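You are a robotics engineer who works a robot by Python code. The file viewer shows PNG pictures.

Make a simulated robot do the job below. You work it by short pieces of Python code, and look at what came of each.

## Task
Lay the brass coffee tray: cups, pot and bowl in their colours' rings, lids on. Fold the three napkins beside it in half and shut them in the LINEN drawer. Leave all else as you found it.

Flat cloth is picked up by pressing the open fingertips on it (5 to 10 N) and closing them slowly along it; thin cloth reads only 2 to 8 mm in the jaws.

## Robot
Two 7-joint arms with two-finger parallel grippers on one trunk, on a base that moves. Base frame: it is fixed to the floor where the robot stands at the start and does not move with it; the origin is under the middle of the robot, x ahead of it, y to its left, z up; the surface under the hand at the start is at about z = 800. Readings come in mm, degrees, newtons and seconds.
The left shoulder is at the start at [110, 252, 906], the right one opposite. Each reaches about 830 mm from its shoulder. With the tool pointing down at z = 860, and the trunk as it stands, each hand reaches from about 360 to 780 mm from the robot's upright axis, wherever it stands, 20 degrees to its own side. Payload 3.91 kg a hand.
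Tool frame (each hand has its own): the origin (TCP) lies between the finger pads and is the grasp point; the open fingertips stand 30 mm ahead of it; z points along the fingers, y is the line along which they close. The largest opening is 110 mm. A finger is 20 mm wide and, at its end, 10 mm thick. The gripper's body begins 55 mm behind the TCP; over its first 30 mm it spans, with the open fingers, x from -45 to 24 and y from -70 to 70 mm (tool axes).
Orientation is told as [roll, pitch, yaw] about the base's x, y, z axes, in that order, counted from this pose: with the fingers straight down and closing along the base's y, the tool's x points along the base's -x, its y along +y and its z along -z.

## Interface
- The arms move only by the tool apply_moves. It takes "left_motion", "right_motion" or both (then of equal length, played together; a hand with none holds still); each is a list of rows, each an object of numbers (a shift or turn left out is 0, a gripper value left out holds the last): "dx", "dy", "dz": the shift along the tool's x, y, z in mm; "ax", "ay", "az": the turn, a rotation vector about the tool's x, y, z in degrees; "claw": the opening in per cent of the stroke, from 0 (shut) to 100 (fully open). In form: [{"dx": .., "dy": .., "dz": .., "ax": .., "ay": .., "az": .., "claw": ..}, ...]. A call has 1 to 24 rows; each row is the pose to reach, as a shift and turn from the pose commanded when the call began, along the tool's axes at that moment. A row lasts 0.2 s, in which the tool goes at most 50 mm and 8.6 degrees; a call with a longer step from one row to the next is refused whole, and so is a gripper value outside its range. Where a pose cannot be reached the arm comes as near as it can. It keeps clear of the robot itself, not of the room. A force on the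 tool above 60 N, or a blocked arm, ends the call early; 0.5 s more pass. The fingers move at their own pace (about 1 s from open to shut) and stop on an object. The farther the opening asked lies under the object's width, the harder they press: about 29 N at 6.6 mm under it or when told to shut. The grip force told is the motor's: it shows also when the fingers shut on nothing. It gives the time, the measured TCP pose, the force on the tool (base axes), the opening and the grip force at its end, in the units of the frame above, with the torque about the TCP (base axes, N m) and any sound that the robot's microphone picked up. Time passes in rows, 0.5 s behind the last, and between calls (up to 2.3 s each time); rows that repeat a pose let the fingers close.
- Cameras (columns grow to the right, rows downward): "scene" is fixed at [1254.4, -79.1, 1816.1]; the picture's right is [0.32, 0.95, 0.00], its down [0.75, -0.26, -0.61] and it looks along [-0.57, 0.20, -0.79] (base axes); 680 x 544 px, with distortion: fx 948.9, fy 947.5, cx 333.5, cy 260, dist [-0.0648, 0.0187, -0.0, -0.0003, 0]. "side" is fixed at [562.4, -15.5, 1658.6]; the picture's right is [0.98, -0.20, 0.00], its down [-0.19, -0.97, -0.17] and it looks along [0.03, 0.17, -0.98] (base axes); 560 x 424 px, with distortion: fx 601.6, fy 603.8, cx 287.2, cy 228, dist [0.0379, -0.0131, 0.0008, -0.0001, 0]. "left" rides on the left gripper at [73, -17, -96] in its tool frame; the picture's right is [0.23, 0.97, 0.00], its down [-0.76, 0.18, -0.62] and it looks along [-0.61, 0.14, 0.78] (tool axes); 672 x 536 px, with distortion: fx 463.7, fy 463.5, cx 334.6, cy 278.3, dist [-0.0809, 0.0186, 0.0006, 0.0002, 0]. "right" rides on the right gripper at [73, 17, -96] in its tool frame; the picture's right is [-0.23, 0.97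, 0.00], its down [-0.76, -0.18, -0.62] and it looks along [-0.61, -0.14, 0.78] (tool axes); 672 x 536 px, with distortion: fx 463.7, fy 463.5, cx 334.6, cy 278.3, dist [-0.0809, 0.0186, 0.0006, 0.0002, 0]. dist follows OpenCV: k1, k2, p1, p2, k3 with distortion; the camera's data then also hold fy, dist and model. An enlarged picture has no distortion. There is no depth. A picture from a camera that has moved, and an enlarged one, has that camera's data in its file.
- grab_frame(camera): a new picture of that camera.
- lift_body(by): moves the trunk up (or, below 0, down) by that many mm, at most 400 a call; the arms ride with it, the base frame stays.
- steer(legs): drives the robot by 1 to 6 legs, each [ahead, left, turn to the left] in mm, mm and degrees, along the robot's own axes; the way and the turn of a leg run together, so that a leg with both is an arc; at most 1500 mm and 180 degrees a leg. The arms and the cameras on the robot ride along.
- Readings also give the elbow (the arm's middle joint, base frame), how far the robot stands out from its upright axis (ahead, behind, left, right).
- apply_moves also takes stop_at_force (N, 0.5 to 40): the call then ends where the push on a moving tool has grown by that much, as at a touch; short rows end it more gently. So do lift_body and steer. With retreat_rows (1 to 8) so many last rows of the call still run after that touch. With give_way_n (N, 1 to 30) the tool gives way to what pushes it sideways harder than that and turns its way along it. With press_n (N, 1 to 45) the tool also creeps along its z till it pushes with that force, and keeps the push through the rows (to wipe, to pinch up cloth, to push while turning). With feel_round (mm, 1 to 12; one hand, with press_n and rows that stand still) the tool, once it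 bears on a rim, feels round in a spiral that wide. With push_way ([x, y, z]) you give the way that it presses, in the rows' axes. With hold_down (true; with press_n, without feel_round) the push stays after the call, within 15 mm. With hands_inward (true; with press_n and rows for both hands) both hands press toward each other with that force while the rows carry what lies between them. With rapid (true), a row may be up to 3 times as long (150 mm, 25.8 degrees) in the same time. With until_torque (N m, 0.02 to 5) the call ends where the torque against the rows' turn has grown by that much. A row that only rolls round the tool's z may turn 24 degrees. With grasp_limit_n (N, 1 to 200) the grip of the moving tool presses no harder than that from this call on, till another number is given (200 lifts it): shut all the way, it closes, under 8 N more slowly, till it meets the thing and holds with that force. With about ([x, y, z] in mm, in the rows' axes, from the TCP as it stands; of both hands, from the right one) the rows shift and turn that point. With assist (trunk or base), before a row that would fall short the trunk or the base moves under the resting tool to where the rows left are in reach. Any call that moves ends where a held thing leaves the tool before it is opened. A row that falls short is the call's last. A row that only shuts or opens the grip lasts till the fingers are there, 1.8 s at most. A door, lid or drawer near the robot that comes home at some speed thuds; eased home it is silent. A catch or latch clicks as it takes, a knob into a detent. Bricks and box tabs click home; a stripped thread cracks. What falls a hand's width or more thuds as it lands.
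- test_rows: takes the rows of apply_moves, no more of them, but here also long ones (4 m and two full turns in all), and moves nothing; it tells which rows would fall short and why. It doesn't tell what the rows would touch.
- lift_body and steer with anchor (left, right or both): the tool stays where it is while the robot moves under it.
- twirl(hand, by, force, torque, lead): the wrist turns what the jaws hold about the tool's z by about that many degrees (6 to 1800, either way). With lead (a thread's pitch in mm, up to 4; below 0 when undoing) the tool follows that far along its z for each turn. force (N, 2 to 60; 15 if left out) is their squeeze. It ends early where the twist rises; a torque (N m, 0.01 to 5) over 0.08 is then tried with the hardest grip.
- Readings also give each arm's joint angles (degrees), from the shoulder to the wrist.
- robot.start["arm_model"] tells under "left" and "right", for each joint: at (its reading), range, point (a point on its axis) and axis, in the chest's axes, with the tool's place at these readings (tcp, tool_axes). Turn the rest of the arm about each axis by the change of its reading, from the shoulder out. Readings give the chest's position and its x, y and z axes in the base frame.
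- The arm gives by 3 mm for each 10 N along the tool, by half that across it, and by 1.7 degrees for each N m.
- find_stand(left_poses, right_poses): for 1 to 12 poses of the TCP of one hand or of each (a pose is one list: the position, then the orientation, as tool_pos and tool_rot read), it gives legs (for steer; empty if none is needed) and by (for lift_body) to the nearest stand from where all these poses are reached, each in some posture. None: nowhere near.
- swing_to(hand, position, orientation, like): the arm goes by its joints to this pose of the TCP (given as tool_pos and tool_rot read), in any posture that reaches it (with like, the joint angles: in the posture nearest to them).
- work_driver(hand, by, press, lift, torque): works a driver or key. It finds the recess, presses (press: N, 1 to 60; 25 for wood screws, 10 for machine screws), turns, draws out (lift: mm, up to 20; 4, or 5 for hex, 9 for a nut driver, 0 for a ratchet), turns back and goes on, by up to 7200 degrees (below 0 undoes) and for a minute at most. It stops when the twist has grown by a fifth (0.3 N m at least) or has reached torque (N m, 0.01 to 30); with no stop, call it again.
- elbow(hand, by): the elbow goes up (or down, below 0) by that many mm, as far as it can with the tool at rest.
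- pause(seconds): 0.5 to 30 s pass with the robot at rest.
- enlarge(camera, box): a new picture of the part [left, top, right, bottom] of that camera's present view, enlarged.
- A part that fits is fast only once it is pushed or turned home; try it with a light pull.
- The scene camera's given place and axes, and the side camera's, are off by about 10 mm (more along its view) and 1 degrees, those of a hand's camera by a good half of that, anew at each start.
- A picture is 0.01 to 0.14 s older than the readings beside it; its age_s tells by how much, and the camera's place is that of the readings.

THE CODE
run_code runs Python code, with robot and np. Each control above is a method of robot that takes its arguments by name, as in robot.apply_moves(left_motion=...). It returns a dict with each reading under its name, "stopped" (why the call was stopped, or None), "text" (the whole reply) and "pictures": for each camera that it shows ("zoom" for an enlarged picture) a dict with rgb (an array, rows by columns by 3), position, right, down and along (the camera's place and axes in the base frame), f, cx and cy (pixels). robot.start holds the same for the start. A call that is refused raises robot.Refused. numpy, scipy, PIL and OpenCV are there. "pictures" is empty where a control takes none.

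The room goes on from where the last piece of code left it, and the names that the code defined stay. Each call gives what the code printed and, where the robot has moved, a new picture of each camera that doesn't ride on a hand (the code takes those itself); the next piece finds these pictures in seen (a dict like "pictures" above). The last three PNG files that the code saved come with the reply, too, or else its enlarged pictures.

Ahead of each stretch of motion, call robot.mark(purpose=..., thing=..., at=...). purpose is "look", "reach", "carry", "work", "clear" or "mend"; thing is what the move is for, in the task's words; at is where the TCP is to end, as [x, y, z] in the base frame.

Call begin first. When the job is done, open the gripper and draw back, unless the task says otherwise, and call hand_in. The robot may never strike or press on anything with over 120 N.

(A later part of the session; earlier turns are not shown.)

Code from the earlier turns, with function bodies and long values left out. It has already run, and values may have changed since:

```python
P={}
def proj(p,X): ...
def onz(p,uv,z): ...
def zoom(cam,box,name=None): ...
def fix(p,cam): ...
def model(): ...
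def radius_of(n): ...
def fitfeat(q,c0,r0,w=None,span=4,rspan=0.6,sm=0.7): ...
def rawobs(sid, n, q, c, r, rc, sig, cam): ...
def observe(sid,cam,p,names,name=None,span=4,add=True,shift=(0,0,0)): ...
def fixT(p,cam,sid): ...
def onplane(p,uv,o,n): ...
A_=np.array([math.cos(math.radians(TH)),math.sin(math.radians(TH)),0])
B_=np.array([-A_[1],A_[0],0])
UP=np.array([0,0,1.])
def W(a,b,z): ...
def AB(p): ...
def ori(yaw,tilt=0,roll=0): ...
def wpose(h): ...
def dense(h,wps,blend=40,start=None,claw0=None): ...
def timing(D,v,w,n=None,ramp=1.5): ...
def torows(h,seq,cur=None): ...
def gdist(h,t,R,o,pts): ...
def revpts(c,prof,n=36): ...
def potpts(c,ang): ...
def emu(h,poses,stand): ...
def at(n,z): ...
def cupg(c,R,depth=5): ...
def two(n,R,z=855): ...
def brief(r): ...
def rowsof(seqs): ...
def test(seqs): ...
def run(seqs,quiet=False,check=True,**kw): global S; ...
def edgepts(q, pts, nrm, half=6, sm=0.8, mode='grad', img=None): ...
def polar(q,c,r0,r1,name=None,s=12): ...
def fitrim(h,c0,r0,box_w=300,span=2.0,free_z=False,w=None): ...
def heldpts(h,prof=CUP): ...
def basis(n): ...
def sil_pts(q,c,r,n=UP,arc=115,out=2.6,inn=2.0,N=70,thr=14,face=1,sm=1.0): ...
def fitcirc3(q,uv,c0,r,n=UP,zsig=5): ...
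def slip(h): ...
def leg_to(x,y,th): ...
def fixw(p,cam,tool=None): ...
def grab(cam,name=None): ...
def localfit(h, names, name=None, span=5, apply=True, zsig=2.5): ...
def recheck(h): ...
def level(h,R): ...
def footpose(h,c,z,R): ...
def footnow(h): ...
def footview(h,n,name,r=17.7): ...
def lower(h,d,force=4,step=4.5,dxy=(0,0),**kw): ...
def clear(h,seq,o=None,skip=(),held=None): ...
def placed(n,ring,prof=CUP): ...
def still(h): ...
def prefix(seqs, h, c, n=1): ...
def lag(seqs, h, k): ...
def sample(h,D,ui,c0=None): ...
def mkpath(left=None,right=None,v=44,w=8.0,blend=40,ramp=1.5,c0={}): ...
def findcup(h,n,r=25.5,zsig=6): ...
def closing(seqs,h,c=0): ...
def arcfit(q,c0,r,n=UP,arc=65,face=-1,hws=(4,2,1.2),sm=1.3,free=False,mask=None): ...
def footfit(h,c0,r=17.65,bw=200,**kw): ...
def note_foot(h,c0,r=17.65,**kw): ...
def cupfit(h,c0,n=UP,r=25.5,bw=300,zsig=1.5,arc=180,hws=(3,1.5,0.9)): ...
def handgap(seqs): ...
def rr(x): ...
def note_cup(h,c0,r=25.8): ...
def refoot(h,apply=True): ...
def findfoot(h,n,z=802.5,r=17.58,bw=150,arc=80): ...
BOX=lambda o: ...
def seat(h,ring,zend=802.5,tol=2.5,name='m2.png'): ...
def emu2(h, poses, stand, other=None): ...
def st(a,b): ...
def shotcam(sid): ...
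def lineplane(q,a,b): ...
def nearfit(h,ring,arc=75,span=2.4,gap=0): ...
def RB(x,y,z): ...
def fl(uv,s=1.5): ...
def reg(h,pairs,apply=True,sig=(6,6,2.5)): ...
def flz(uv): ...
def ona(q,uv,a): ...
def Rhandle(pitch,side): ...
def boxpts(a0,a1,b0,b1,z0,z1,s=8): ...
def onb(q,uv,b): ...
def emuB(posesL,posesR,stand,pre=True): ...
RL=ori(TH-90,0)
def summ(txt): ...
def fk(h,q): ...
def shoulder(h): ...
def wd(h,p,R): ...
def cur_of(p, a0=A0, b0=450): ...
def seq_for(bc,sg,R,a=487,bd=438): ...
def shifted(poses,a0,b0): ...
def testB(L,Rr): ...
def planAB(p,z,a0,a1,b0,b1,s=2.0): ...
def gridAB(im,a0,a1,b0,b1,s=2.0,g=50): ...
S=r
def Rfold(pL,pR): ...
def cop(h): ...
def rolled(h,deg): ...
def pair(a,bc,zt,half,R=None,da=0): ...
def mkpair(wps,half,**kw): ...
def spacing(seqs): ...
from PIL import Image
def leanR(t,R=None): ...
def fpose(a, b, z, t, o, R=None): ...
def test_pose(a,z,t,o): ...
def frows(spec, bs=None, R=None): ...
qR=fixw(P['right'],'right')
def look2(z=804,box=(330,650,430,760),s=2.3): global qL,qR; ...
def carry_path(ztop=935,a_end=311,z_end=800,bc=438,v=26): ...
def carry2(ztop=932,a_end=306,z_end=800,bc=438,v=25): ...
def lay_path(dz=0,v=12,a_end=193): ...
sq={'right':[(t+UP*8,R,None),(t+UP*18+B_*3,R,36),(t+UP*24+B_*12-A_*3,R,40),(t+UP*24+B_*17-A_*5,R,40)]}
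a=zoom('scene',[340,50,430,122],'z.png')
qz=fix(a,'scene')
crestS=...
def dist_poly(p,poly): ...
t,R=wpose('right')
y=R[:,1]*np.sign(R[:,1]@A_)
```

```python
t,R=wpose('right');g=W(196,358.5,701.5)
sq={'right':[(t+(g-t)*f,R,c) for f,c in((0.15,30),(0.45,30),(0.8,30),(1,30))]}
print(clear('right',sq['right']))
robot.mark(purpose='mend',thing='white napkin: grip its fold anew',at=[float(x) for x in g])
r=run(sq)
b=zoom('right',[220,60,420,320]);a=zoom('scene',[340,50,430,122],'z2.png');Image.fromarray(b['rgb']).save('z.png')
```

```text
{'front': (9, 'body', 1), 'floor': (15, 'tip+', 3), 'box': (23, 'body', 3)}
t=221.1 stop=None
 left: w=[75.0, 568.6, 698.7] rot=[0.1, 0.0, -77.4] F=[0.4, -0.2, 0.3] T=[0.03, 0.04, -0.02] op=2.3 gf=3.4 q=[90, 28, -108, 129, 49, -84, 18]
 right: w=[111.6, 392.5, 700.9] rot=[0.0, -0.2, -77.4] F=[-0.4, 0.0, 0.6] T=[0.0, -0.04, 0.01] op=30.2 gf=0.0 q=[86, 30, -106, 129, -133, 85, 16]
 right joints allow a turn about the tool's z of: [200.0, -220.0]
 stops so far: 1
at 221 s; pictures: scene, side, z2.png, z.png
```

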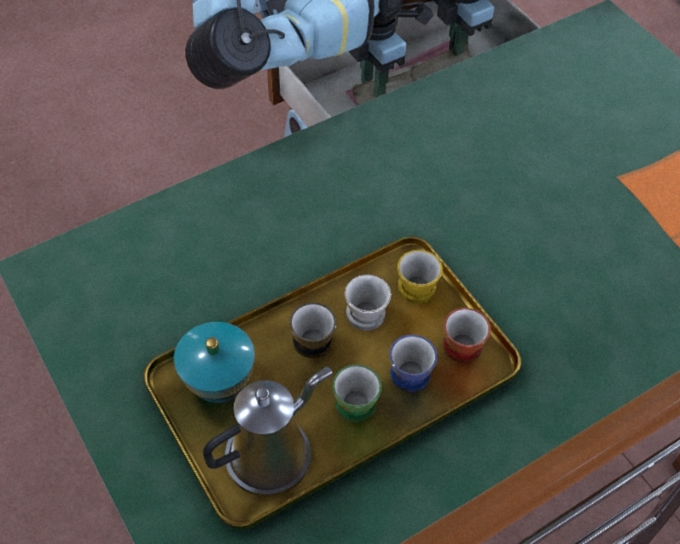

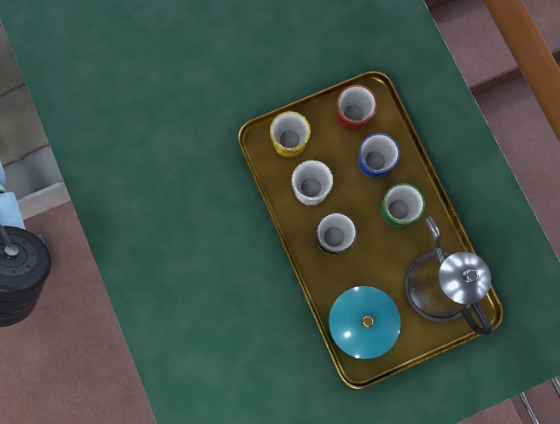

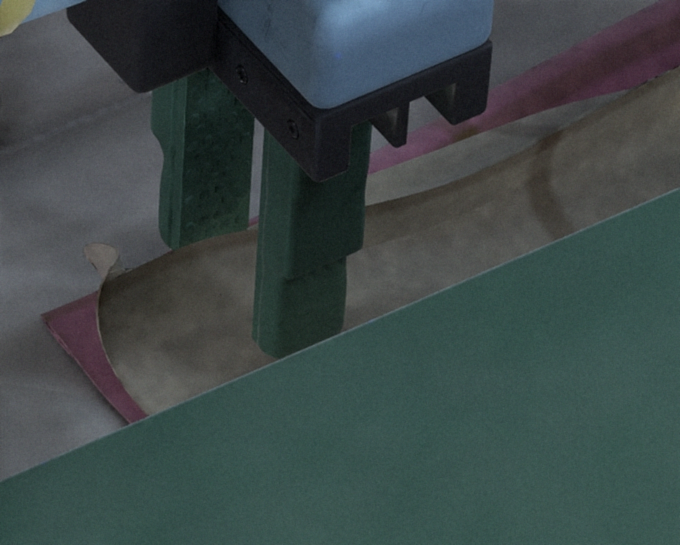

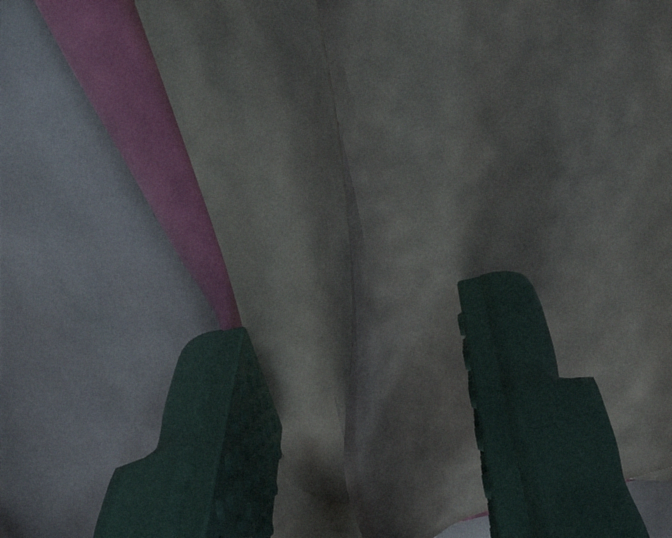

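```python
t,R=wpose('right')
r=run({'right':[(t,R,18),(t,R,0),(t,R,0)]})
b=zoom('right',[220,60,420,320]);a=zoom('scene',[340,50,430,122],'z2.png');Image.fromarray(b['rgb']).save('z.png')
```

```text
t=222.4 stop=None
 left: w=[75.0, 568.7, 698.7] rot=[0.1, 0.0, -77.4] F=[0.2, 0.1, 0.4] T=[-0.01, 0.01, -0.02] op=2.3 gf=2.5 q=[90, 28, -108, 129, 49, -84, 18]
 right: w=[111.5, 392.9, 701.3] rot=[0.0, -0.2, -77.3] F=[-0.5, 0.0, 0.5] T=[-0.02, -0.06, 0.0] op=1.8 gf=25.8 q=[86, 30, -106, 129, -133, 85, 16]
 left_mean force: [0.47, -0.08, 0.34]
 right_mean force: [-0.56, 0.02, 0.56]
 right joints allow a turn about the tool's z of: [200.0, -220.0]
 stops so far: 1
at 222 s; pictures: scene, side, z2.png, z.png
```

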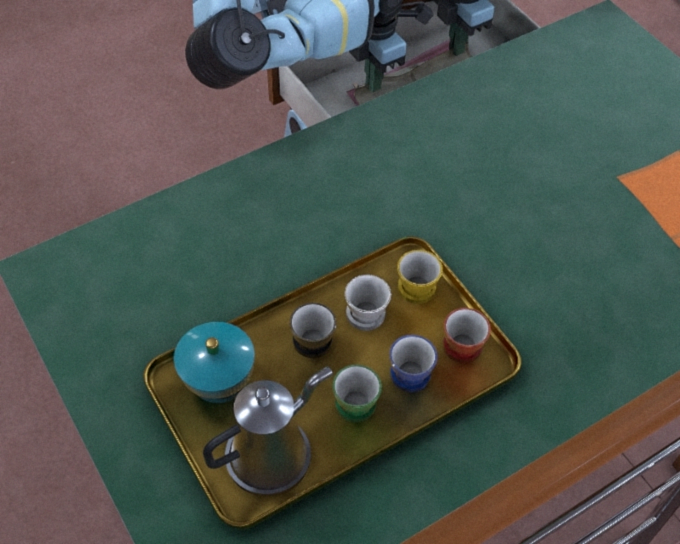

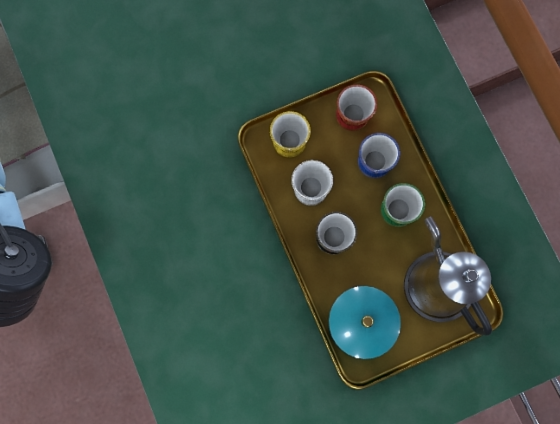

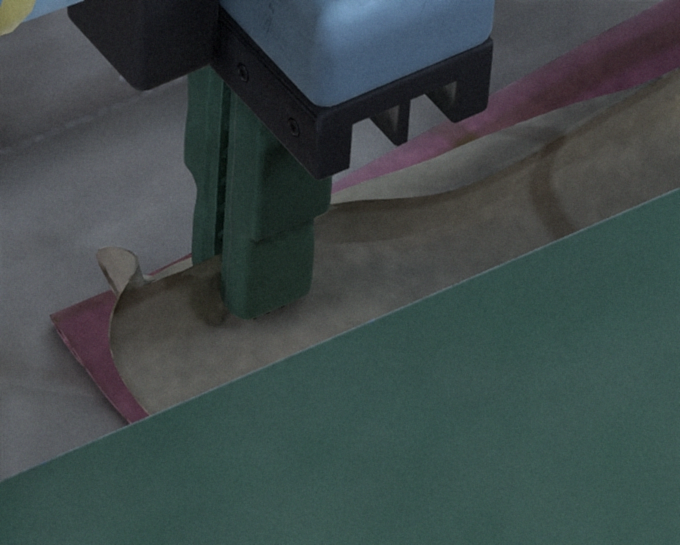

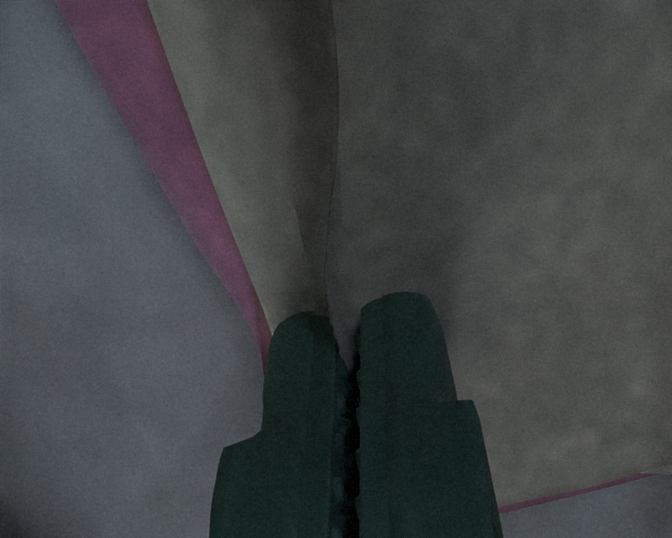

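```python
bl=AB(wpose('left')[0])[1];br=AB(wpose('right')[0])[1];print(bl,br)
bs={'left':bl+1,'right':br-2}
spec=[(200,674),(207,684),(218,699),(233,719),(250,740),(269,759),(289,774),(305,784),(313,788)]
sq=frows([(a,z,0,2,None) for a,z in spec],bs)
for h in sq: print(h,clear(h,sq[h]))
print(handgap(sq))
robot.mark(purpose='mend',thing='white napkin: let both layers hang even',at=[float(x) for x in sq['left'][-1][0]])
r=run(sq)
grab('left');grab('right');Image.fromarray(np.hstack([P['left']['rgb'],P['right']['rgb']])).save('h.png')
a=zoom('scene',[370,20,520,120],'z.png')
```

```text
537.917511148876 358.42837377557356
left {'front': (13, 'body', 0), 'box': (25, 'body', 0), 'floor': (18, 'tip+', 0), 'edge': (13, 'tip+', 8)}
right {'front': (13, 'body', 0), 'box': (25, 'body', 0), 'floor': (18, 'tip+', 0), 'edge': (13, 'tip+', 8)}
[25, 25, 25, 25, 25, 25, 25, 25, 25]
t=224.7 stop=None
 left: w=[185.1, 594.1, 818.2] rot=[0.0, 0.1, -77.4] F=[0.4, -0.7, 0.0] T=[0.02, 0.01, -0.04] op=2.3 gf=3.0 q=[106, 31, -94, 123, 75, -88, 3]
 right: w=[225.5, 416.7, 817.9] rot=[-0.1, -0.2, -77.4] F=[-0.7, 0.6, 0.1] T=[0.0, -0.06, 0.0] op=1.8 gf=25.6 q=[102, 32, -92, 123, -108, 89, 2]
 left joints allow a turn about the tool's z of: [180.0, -180.0]
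 right joints allow a turn about the tool's z of: [180.0, -180.0]
 stops so far: 1
at 226 s; pictures: scene, side, h.png, z.png
```

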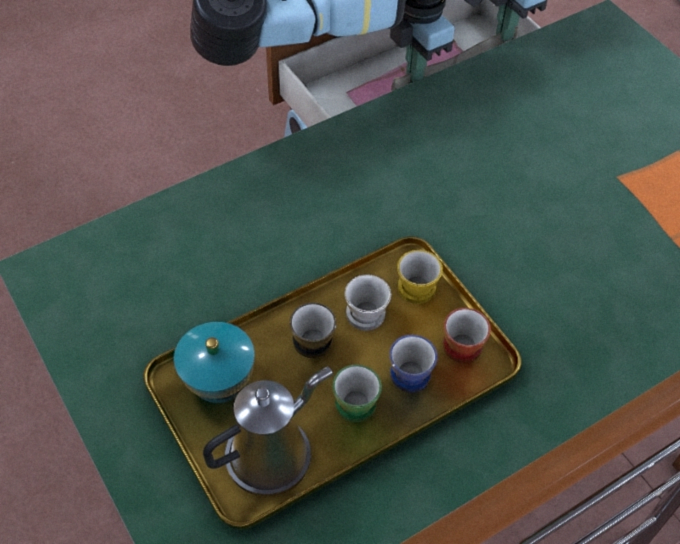

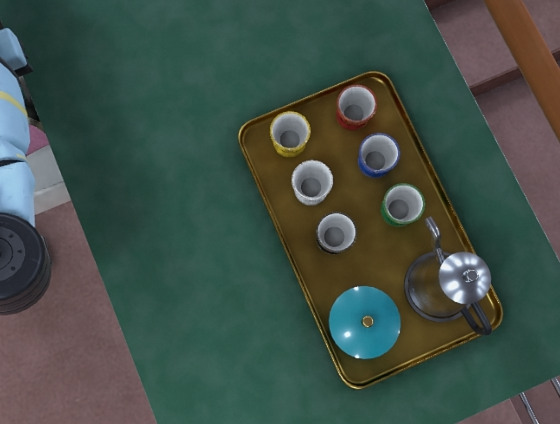

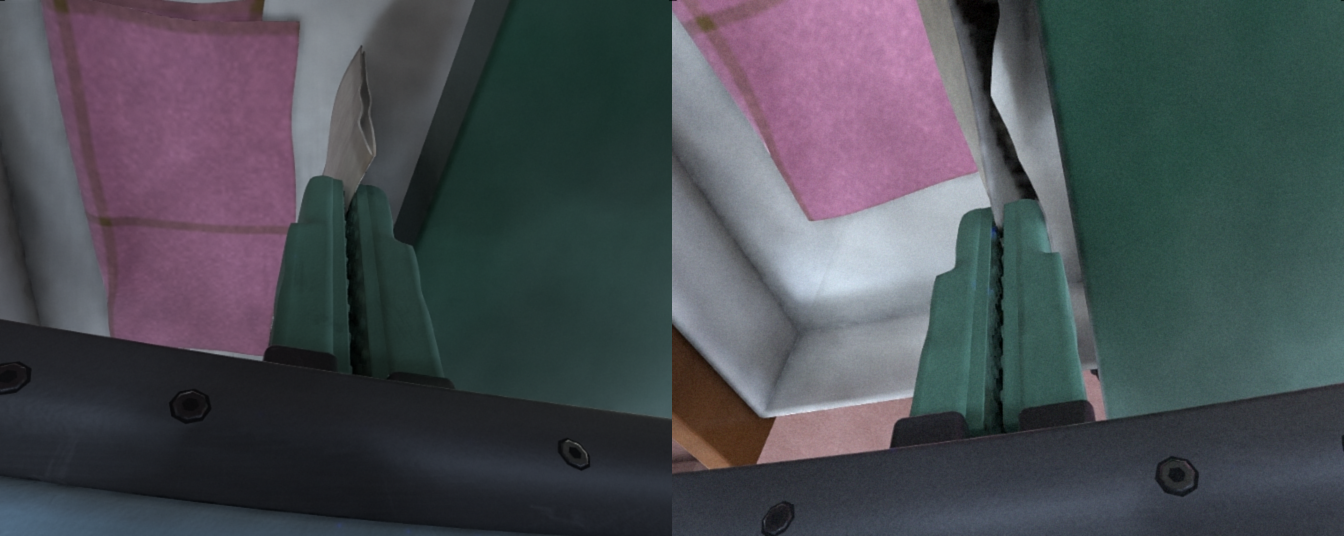

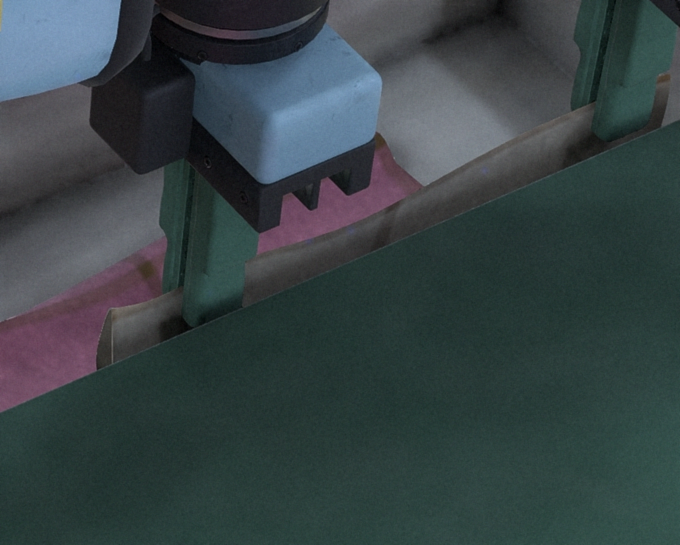

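```python
def lay_path2(dz=0,spread=1.0,a_end=186,v=13):
    tL,_=wpose('left');tR,_=wpose('right');half=np.linalg.norm((tL-tR)[:2])/2+spread;bc=(AB(tL)[1]+AB(tR)[1])/2
    wps=[(314,bc,778+dz),(304,bc,767+dz),(283,bc,757+dz),(263,bc,742+dz),(241,bc,717+dz),(220,bc,693+dz),(207,bc,680+dz)]
    sq=mkpair(wps,half,blend=10,v=v,ramp=1.5);sq={h:s[:-1] for h,s in sq.items()}
    bs={'left':bc+half,'right':bc-half}
    tail=frows([(202,675+dz,5,2,None),(195,672.5+dz,12,2,None),(a_end+3,671.5+dz,18,2,None),(a_end,671.5+dz,20,2,None)],bs)
    return {h:sq[h]+tail[h] for h in sq},bs
sq,bs=lay_path2()
for h in sq: print(h,len(sq[h]),clear(h,sq[h]))
print(min(handgap(sq)))
robot.mark(purpose='carry',thing='white napkin, folded, onto the pink one in the LINEN drawer',at=[float(x) for x in sq['left'][-1][0]])
r=run(sq)
look2(z=663,box=(120,360,280,620),s=2.2)
a=zoom('scene',[340,20,490,120],'z.png')
```

```text
left 17 {'edge': (10, 'fin+', 1), 'front': (23, 'body', 13), 'floor': (12, 'tip+', 15), 'box': (35, 'body', 13)}
right 17 {'edge': (11, 'fin+', 1), 'front': (23, 'body', 13), 'floor': (12, 'tip+', 16), 'box': (35, 'body', 13)}
25
t=230.0 stop=None
 left: w=[70.9, 568.4, 699.4] rot=[-19.8, 0.1, -77.0] F=[0.8, -1.1, 0.4] T=[-0.03, 0.01, 0.0] op=2.3 gf=2.8 q=[90, 29, -103, 120, 74, -79, 4]
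 right: w=[111.8, 390.5, 699.8] rot=[-19.8, 0.1, -76.9] F=[-0.3, 1.1, 0.7] T=[0.05, -0.06, -0.01] op=1.8 gf=25.7 q=[87, 31, -100, 120, -108, 81, 1]
 left joints allow a turn about the tool's z of: [180.0, -180.0]
 right joints allow a turn about the tool's z of: [190.0, -180.0]
 stops so far: 1
at 230 s; pictures: scene, side, h.png, m1.png, z.png
```

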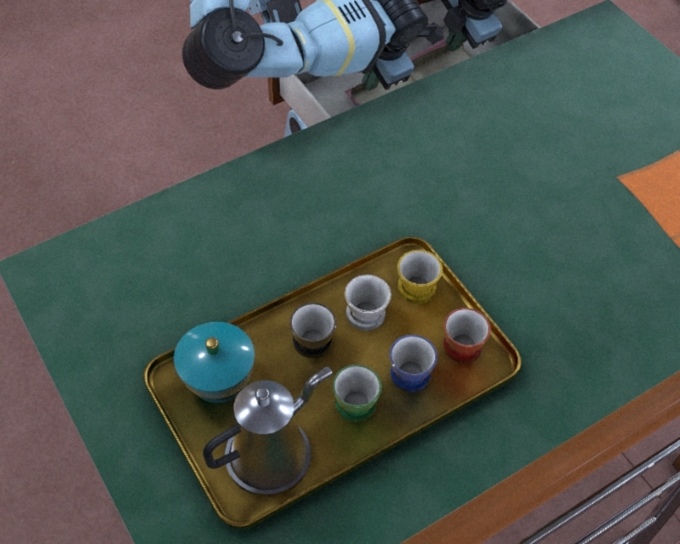

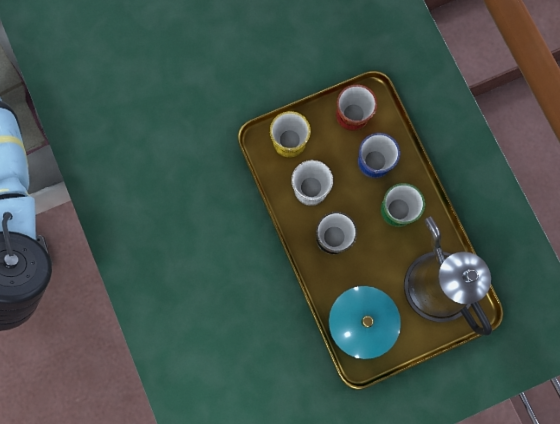

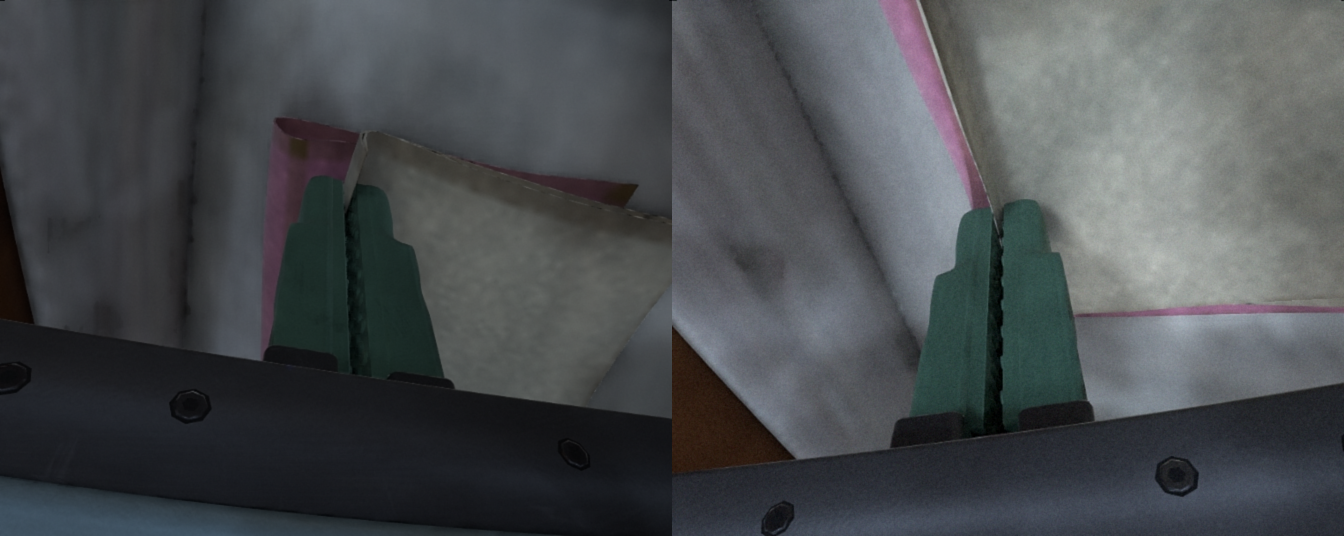

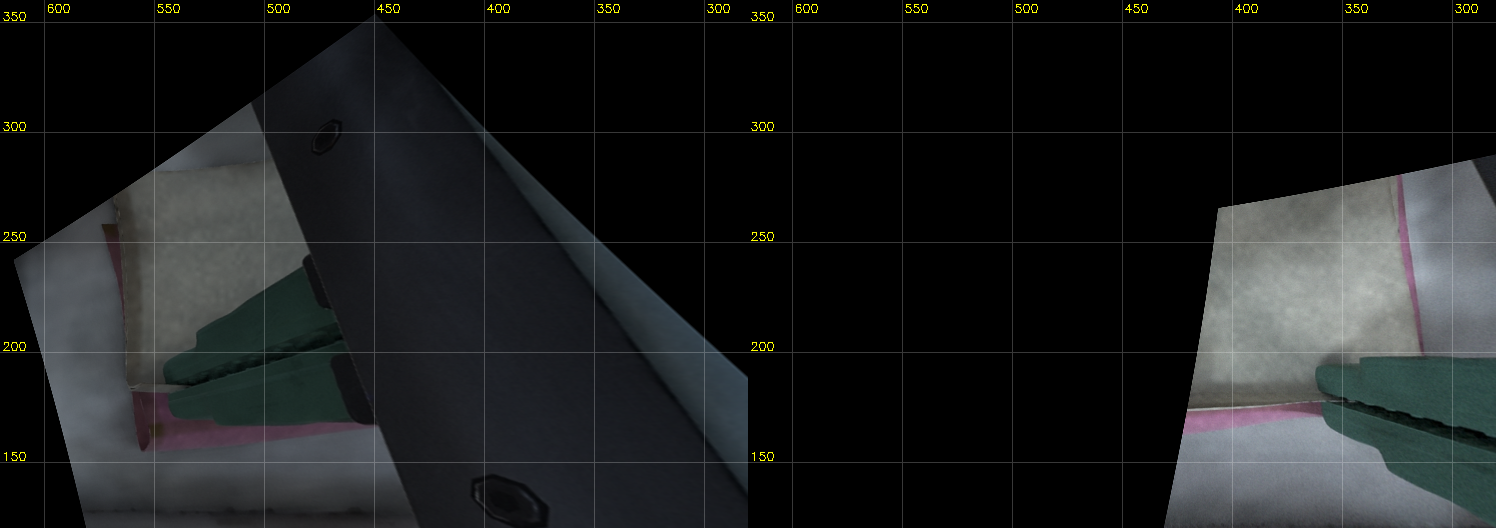

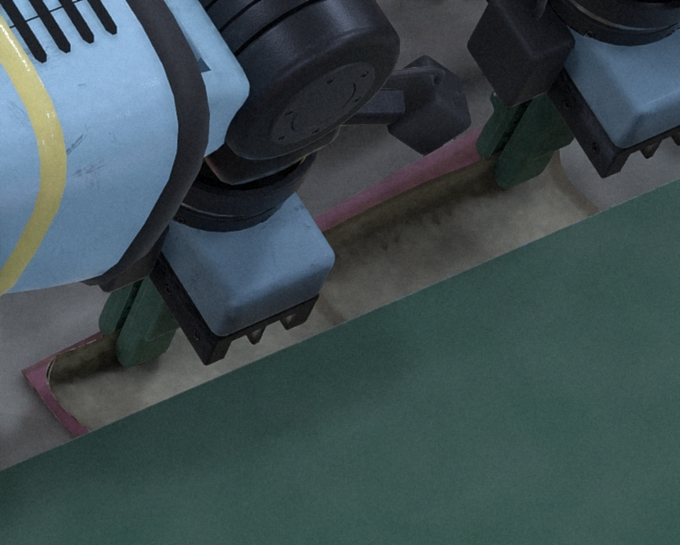

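```python
def release(bs,a0=186,dz=0):
    spec=[(a0-1,671.5,21,12,12),(a0-4,672,23,24,24),(a0-10,672,24,24,24),(a0-15,673,24,24,24),(a0-17,677,24,24,24),(a0-16,686,23,24,24),(a0-8,702,20,24,24),(a0+8,724,14,24,24),(a0+24,746,7,24,24),(a0+34,760,2,24,24)]
    return frows([(a,z+dz,t,o,c) for a,z,t,o,c in spec],bs)
sq=release(bs)
for h in sq: print(h,clear(h,sq[h],o=24),[int(wd(h,p,R)) for p,R,c in sq[h]])
robot.mark(purpose='clear',thing='white napkin',at=[float(x) for x in sq['left'][-1][0]])
r=run(sq)
look2(z=663,box=(120,360,280,620),s=2.2)
a=zoom('scene',[330,20,490,120],'z.png')
```

```text
left {'edge': (34, 'wrist', 0), 'front': (19, 'body', 3), 'box': (16, 'tip-', 4), 'floor': (10, 'tip+', 0)} [370, 369, 369, 365, 361, 353, 340, 321, 302, 289]
right {'edge': (34, 'wrist', 0), 'front': (19, 'body', 3), 'box': (16, 'tip-', 4), 'floor': (10, 'tip+', 0)} [373, 372, 371, 367, 363, 355, 342, 322, 302, 289]
t=232.5 stop=None
 left: w=[84.6, 572.6, 790.3] rot=[-2.1, 0.1, -77.1] F=[0.5, -0.2, 0.3] T=[0.03, 0.05, -0.03] op=23.9 gf=0.1 q=[100, 29, -100, 137, 66, -89, 20]
 right: w=[125.8, 392.3, 791.1] rot=[-1.8, 0.0, -77.5] F=[-0.3, 0.1, 0.8] T=[-0.03, -0.05, 0.0] op=24.2 gf=0.0 q=[96, 31, -98, 138, -116, 91, 18]
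 left joints allow a turn about the tool's z of: [220.0, -160.0]
 right joints allow a turn about the tool's z of: [170.0, -220.0]
 stops so far: 1
at 232 s; pictures: scene, side, h.png, m1.png, z.png
```

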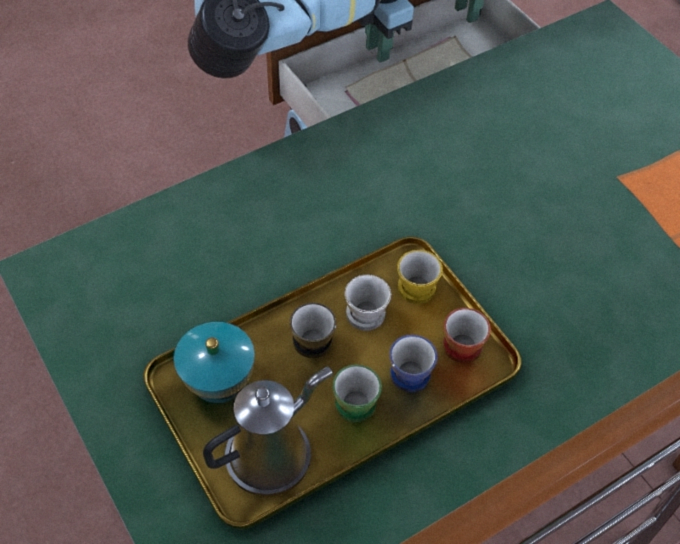

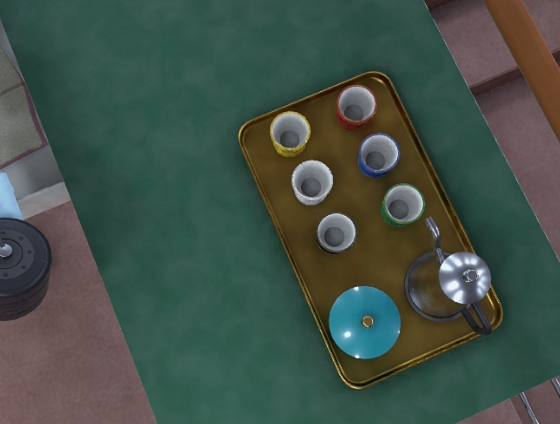

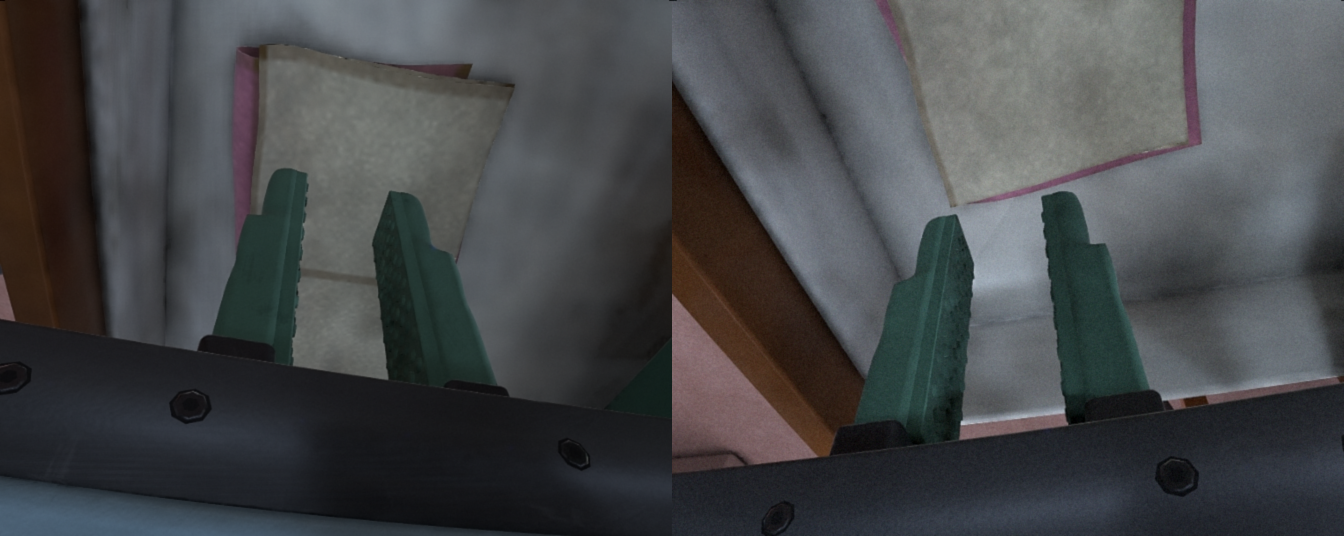

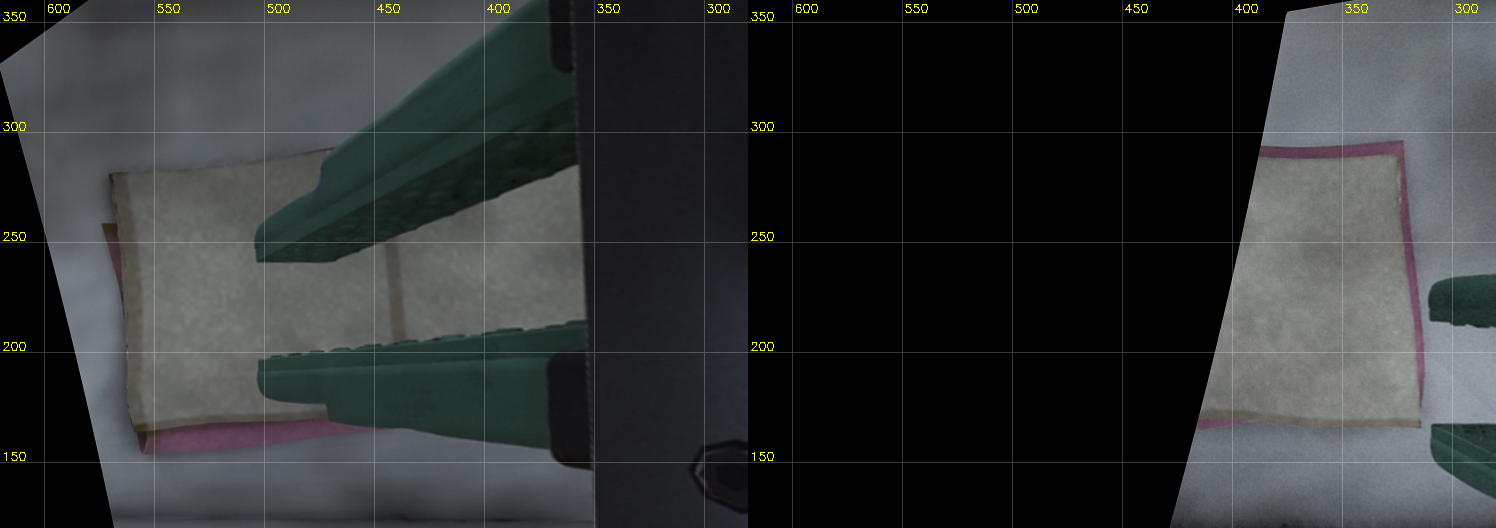

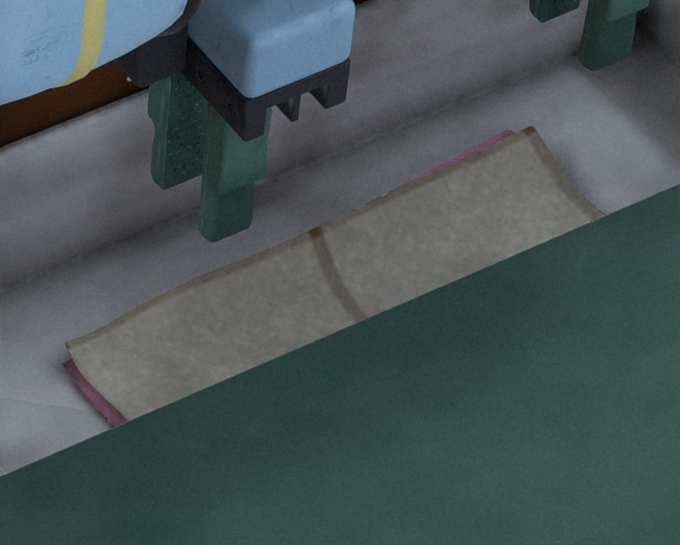

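```python
def reach2(a,lean,z=804,bl=690,br=500,o=42):
    out=[]
    for h,b in(('left',bl),('right',br)):
        R=leanR(lean);p=W(a,b,z)-R[:,2]*30
        t,R0=wpose(h)
        txt=test({h:[(W(300,b-100,880),RL,None),(p+UP*40,R,None),(p,R,None)]})
        out.append(('OK' if 'every row' in txt else summ(txt)[:90] if isinstance(summ(txt),str) else 'no',int(wd(h,p,R))))
    return out
for a,l in[(520,0),(550,0),(580,0),(700,-15),(700,-25),(700,-35),(720,-35),(720,-45)]: print(a,l,reach2(a,l))
zz=zoom('scene',[590,130,680,260]);qz=fix(zz,'scene')
Image.fromarray(gridAB(planAB(qz,804,620,850,430,680,2.4),620,850,430,680,2.4)).save('m2.png')
```

```text
520 0 [('OK', 517), ('OK', 599)]
550 0 [('OK', 546), ('OK', 625)]
580 0 [('OK', 576), ('r[2, 3] the arm is stretched 11.0/0.0', 651)]
700 -15 [('OK', 640), ('r[2, 3] the arm is stretched 76.0/3.0', 708)]
700 -25 [('OK', 606), ('r[2, 3] the arm is stretched 43.0/3.0', 678)]
700 -35 [('OK', 577), ('r[2, 3] the arm is stretched 11.0/1.0', 652)]
720 -35 [('OK', 596), ('r[2, 3] the arm is stretched 33.0/3.0', 670)]
720 -45 [('OK', 573), ("r[2, 3] the arm would meet the robot's bod 6.0/1.0", 649)]
at 232 s; pictures: scene, side, m2.png
```

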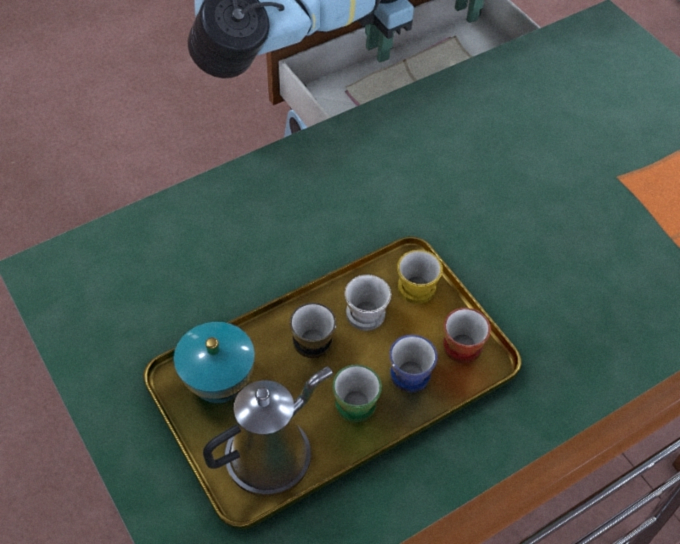

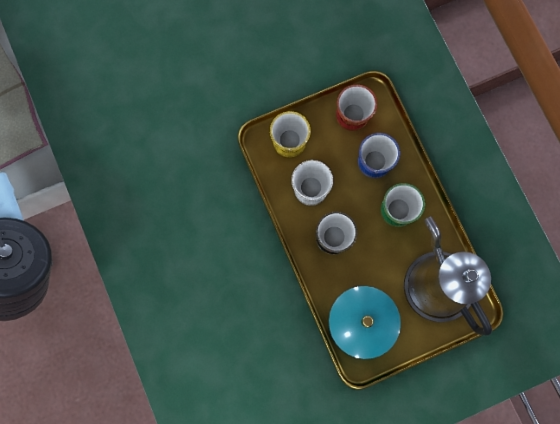

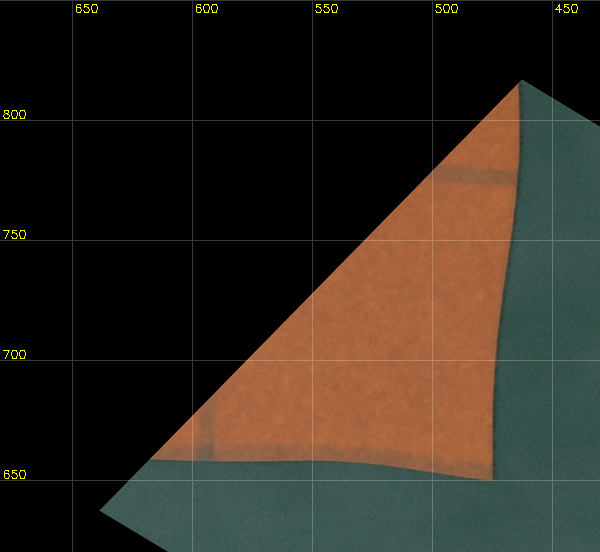

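```python
ph,Rh=fpose(700,592,826,-18,0)
Lp=[(W(262,556,868),RL,15),(W(560,590,886),leanR(-12),0),(ph,Rh,0)]
Rp=[(W(262,362,868),RL,30),(W(430,395,885),RL,42)]
sq=mkpath(left=Lp,right=Rp,v=44,blend=45,c0={'left':24,'right':24})
print(len(sq['left']),handgap(sq))
for h in sq: print(h,clear(h,sq[h]),[int(wd(h,p,R)) for p,R,c in sq[h]])
pc,Rc=fpose(700,592,804,-18,0);print(test({'left':[(W(300,560,880),RL,None),(ph,Rh,None),(pc,Rc,None)]}))
robot.mark(purpose='reach',thing='orange napkin',at=[float(x) for x in pc])
r=run(sq)
grab('left');qL=fixw(P['left'],'left');Image.fromarray(P['left']['rgb']).save('h.png')
Image.fromarray(gridAB(planAB(qL,804,600,930,430,760,2.2),600,930,430,760,2.2)).save('m1.png')
```

```text
14 [30, 35, 40, 44, 46, 47, 49, 54, 63, 74, 83, 90, 96, 98]
left {'edge': (40, 'tip-', 4)} [289, 289, 302, 328, 358, 390, 422, 455, 488, 523, 557, 592, 624, 636]
right {} [289, 290, 294, 299, 310, 325, 344, 363, 382, 402, 421, 441, 459, 466]
every row is in reach
t=236.0 stop=None
 left: w=[542.7, 729.6, 854.0] rot=[17.9, -0.3, -77.5] F=[0.8, 0.0, 0.2] T=[0.01, 0.11, -0.03] op=0.0 gf=22.2 q=[112, 3, -85, 26, 75, -69, -65]
 right: w=[331.5, 481.1, 883.6] rot=[-0.3, 0.1, -77.2] F=[-0.4, -0.1, 0.2] T=[0.01, -0.06, 0.0] op=43.2 gf=0.0 q=[110, 22, -84, 98, -98, 93, -15]
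 left joints allow a turn about the tool's z of: [100.0, -240.0]
 right joints allow a turn about the tool's z of: [190.0, -150.0]
 stops so far: 1
at 236 s; pictures: scene, side, h.png, m1.png
```

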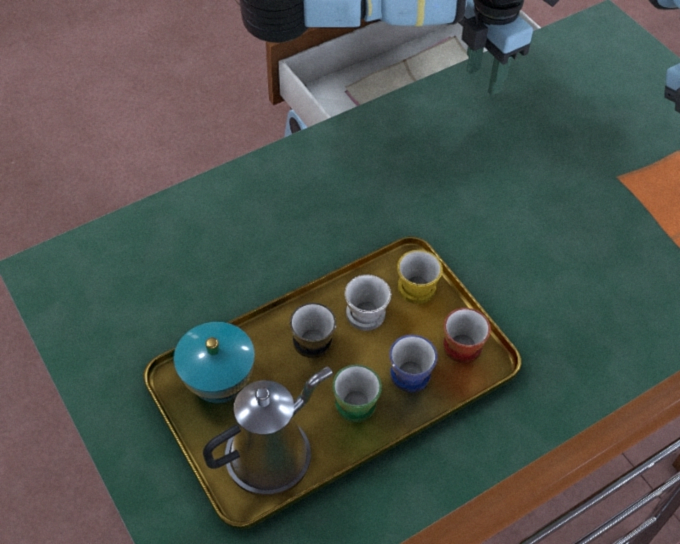

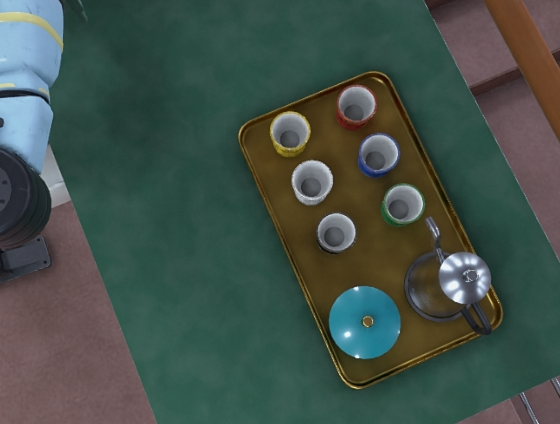

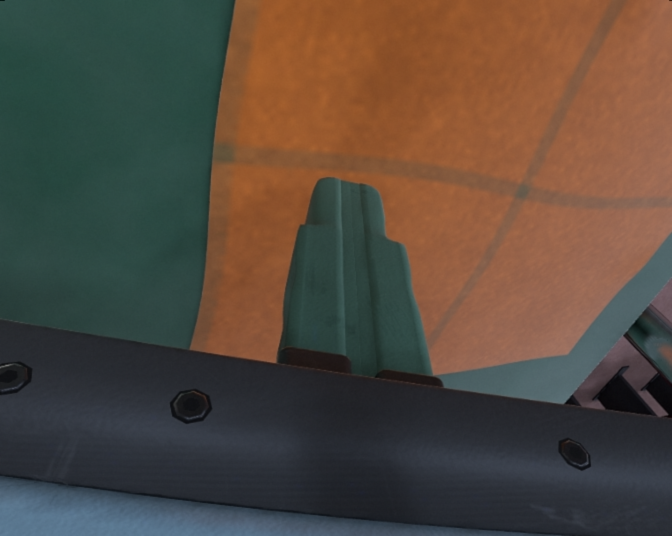

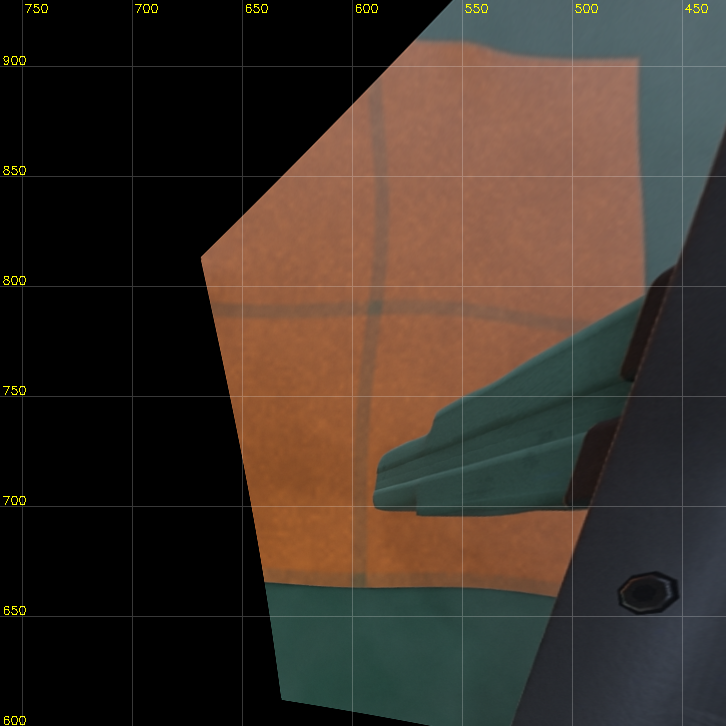

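```python
p0,R0=fpose(703,593,809,-18,0)
t,R=wpose('left')
r=run({'left':[(t+(p0-t)*f,R0,None) for f in(0.35,0.8,1)]},quiet=True)
r=run({'left':[still('left')]*5},press_n=5,push_way=[float(x) for x in wpose('left')[1].T@(-UP)])
t,R=wpose('left');print('tip',np.round(AB(t+R[:,2]*30),1))
grab('left');qL=fixw(P['left'],'left');im0=P['left']['rgb'].copy()
if S['left_force'][2]>3:
    robot.mark(purpose='work',thing='orange napkin: draw it within reach',at=[float(x) for x in t-A_*255])
    seq=[(t-A_*d,R,None) for d in(3,9,18,29,41,52,60)]
    r=run({'left':seq},press_n=5,push_way=[float(x) for x in R.T@(-UP)])
    t,R=wpose('left');print('tip',np.round(AB(t+R[:,2]*30),1))
grab('left');qL=fixw(P['left'],'left');Image.fromarray(np.hstack([im0,P['left']['rgb']])).save('h.png')
```

```text
t=238.1 stop=None
 left: w=[544.8, 732.6, 834.7] rot=[18.3, 0.2, -77.0] F=[-0.6, 0.8, 5.9] T=[-0.01, 0.09, -0.02] op=0.0 gf=23.1 q=[111, -1, -84, 19, 75, -67, -68]
 right: w=[331.0, 481.0, 883.5] rot=[-0.3, 0.1, -77.2] F=[-0.5, -0.1, 0.3] T=[0.01, -0.06, 0.0] op=43.2 gf=0.0 q=[110, 22, -84, 98, -98, 93, -15]
 left_mean force: [0.01, 0.28, 3.3]
 right_mean force: [-0.39, -0.12, 0.32]
 left joints allow a turn about the tool's z of: [100.0, -250.0]
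 stops so far: 1
tip [703.  593.8 806.2]
t=239.9 stop=None
 left: w=[487.8, 719.1, 834.3] rot=[18.6, 0.1, -77.0] F=[3.9, 1.1, 4.7] T=[0.02, -0.04, -0.01] op=0.0 gf=22.4 q=[109, 18, -87, 61, 68, -72, -44]
 right: w=[331.3, 481.0, 883.4] rot=[-0.3, 0.1, -77.2] F=[-0.3, -0.1, 0.4] T=[0.01, -0.04, 0.0] op=43.2 gf=0.1 q=[110, 22, -84, 98, -98, 93, -15]
 left joints allow a turn about the tool's z of: [130.0, -260.0]
 stops so far: 1
tip [644.6 593.2 805.9]
at 240 s; pictures: scene, side, h.png
```

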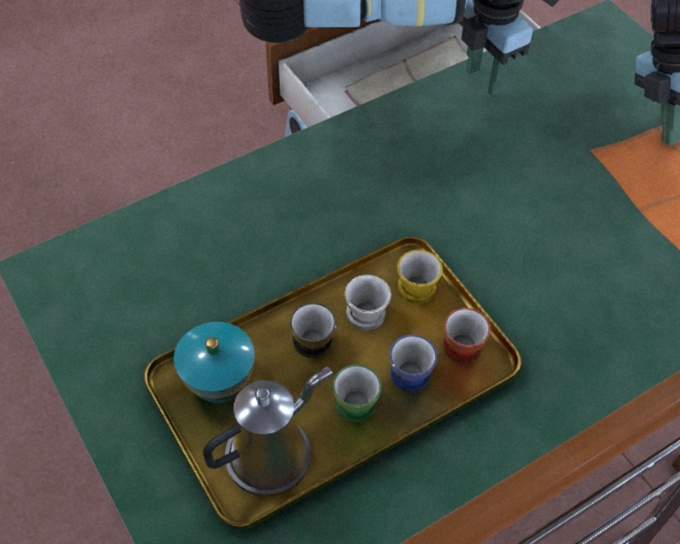

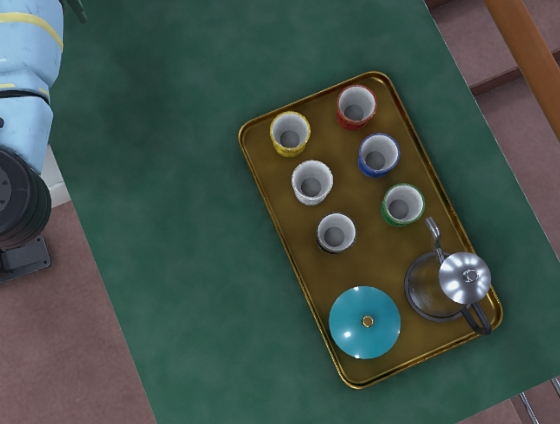

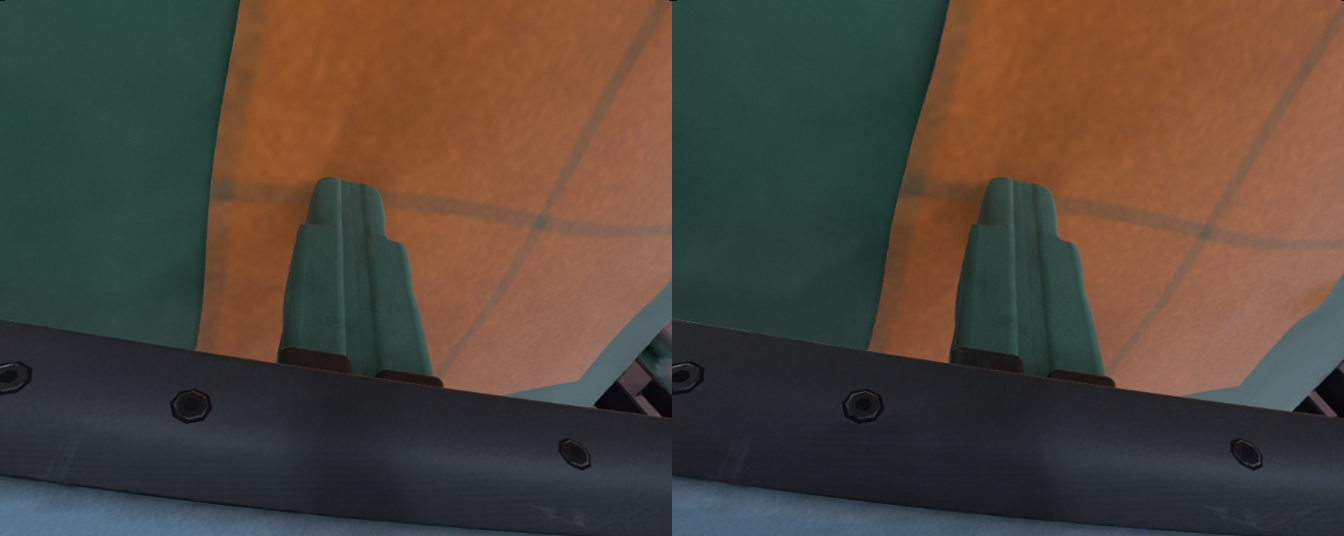

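```python
t,R=wpose('left')
ds=np.cumsum([5,10,14,16,17,17,17,17,17,17,16,14,10,6,2])
seq=[(t-A_*d,R,None) for d in ds]
print(ds[-1],handgap({'left':seq,'right':[still('right')]*len(seq)}))
r=run({'left':seq},press_n=5,push_way=[float(x) for x in R.T@(-UP)])
t,R=wpose('left');print('tip',np.round(AB(t+R[:,2]*30),1))
grab('left');qL=fixw(P['left'],'left');Image.fromarray(P['left']['rgb']).save('h.png')
zz=zoom('scene',[490,10,680,190]);qz=fix(zz,'scene')
Image.fromarray(np.hstack([gridAB(planAB(q,804,370,700,430,760,2.2),370,700,430,760,2.2) for q in(qL,qz)])).save('m1.png')
```

```text
195 [46, 42, 40, 40, 40, 40, 40, 40, 40, 40, 40, 40, 40, 40, 40]
t=243.3 stop=None
 left: w=[298.0, 676.0, 833.0] rot=[18.7, 0.1, -77.0] F=[4.3, 0.9, 5.5] T=[0.03, -0.07, -0.03] op=0.0 gf=22.5 q=[104, 38, -87, 115, 58, -85, -12]
 right: w=[331.5, 481.0, 883.4] rot=[-0.3, 0.1, -77.2] F=[-0.4, -0.2, 0.5] T=[0.02, -0.04, 0.0] op=43.2 gf=0.1 q=[110, 22, -84, 98, -98, 93, -15]
 left joints allow a turn about the tool's z of: [170.0, -210.0]
 stops so far: 1
tip [450.  593.2 804.6]
at 243 s; pictures: scene, side, h.png, m1.png
```

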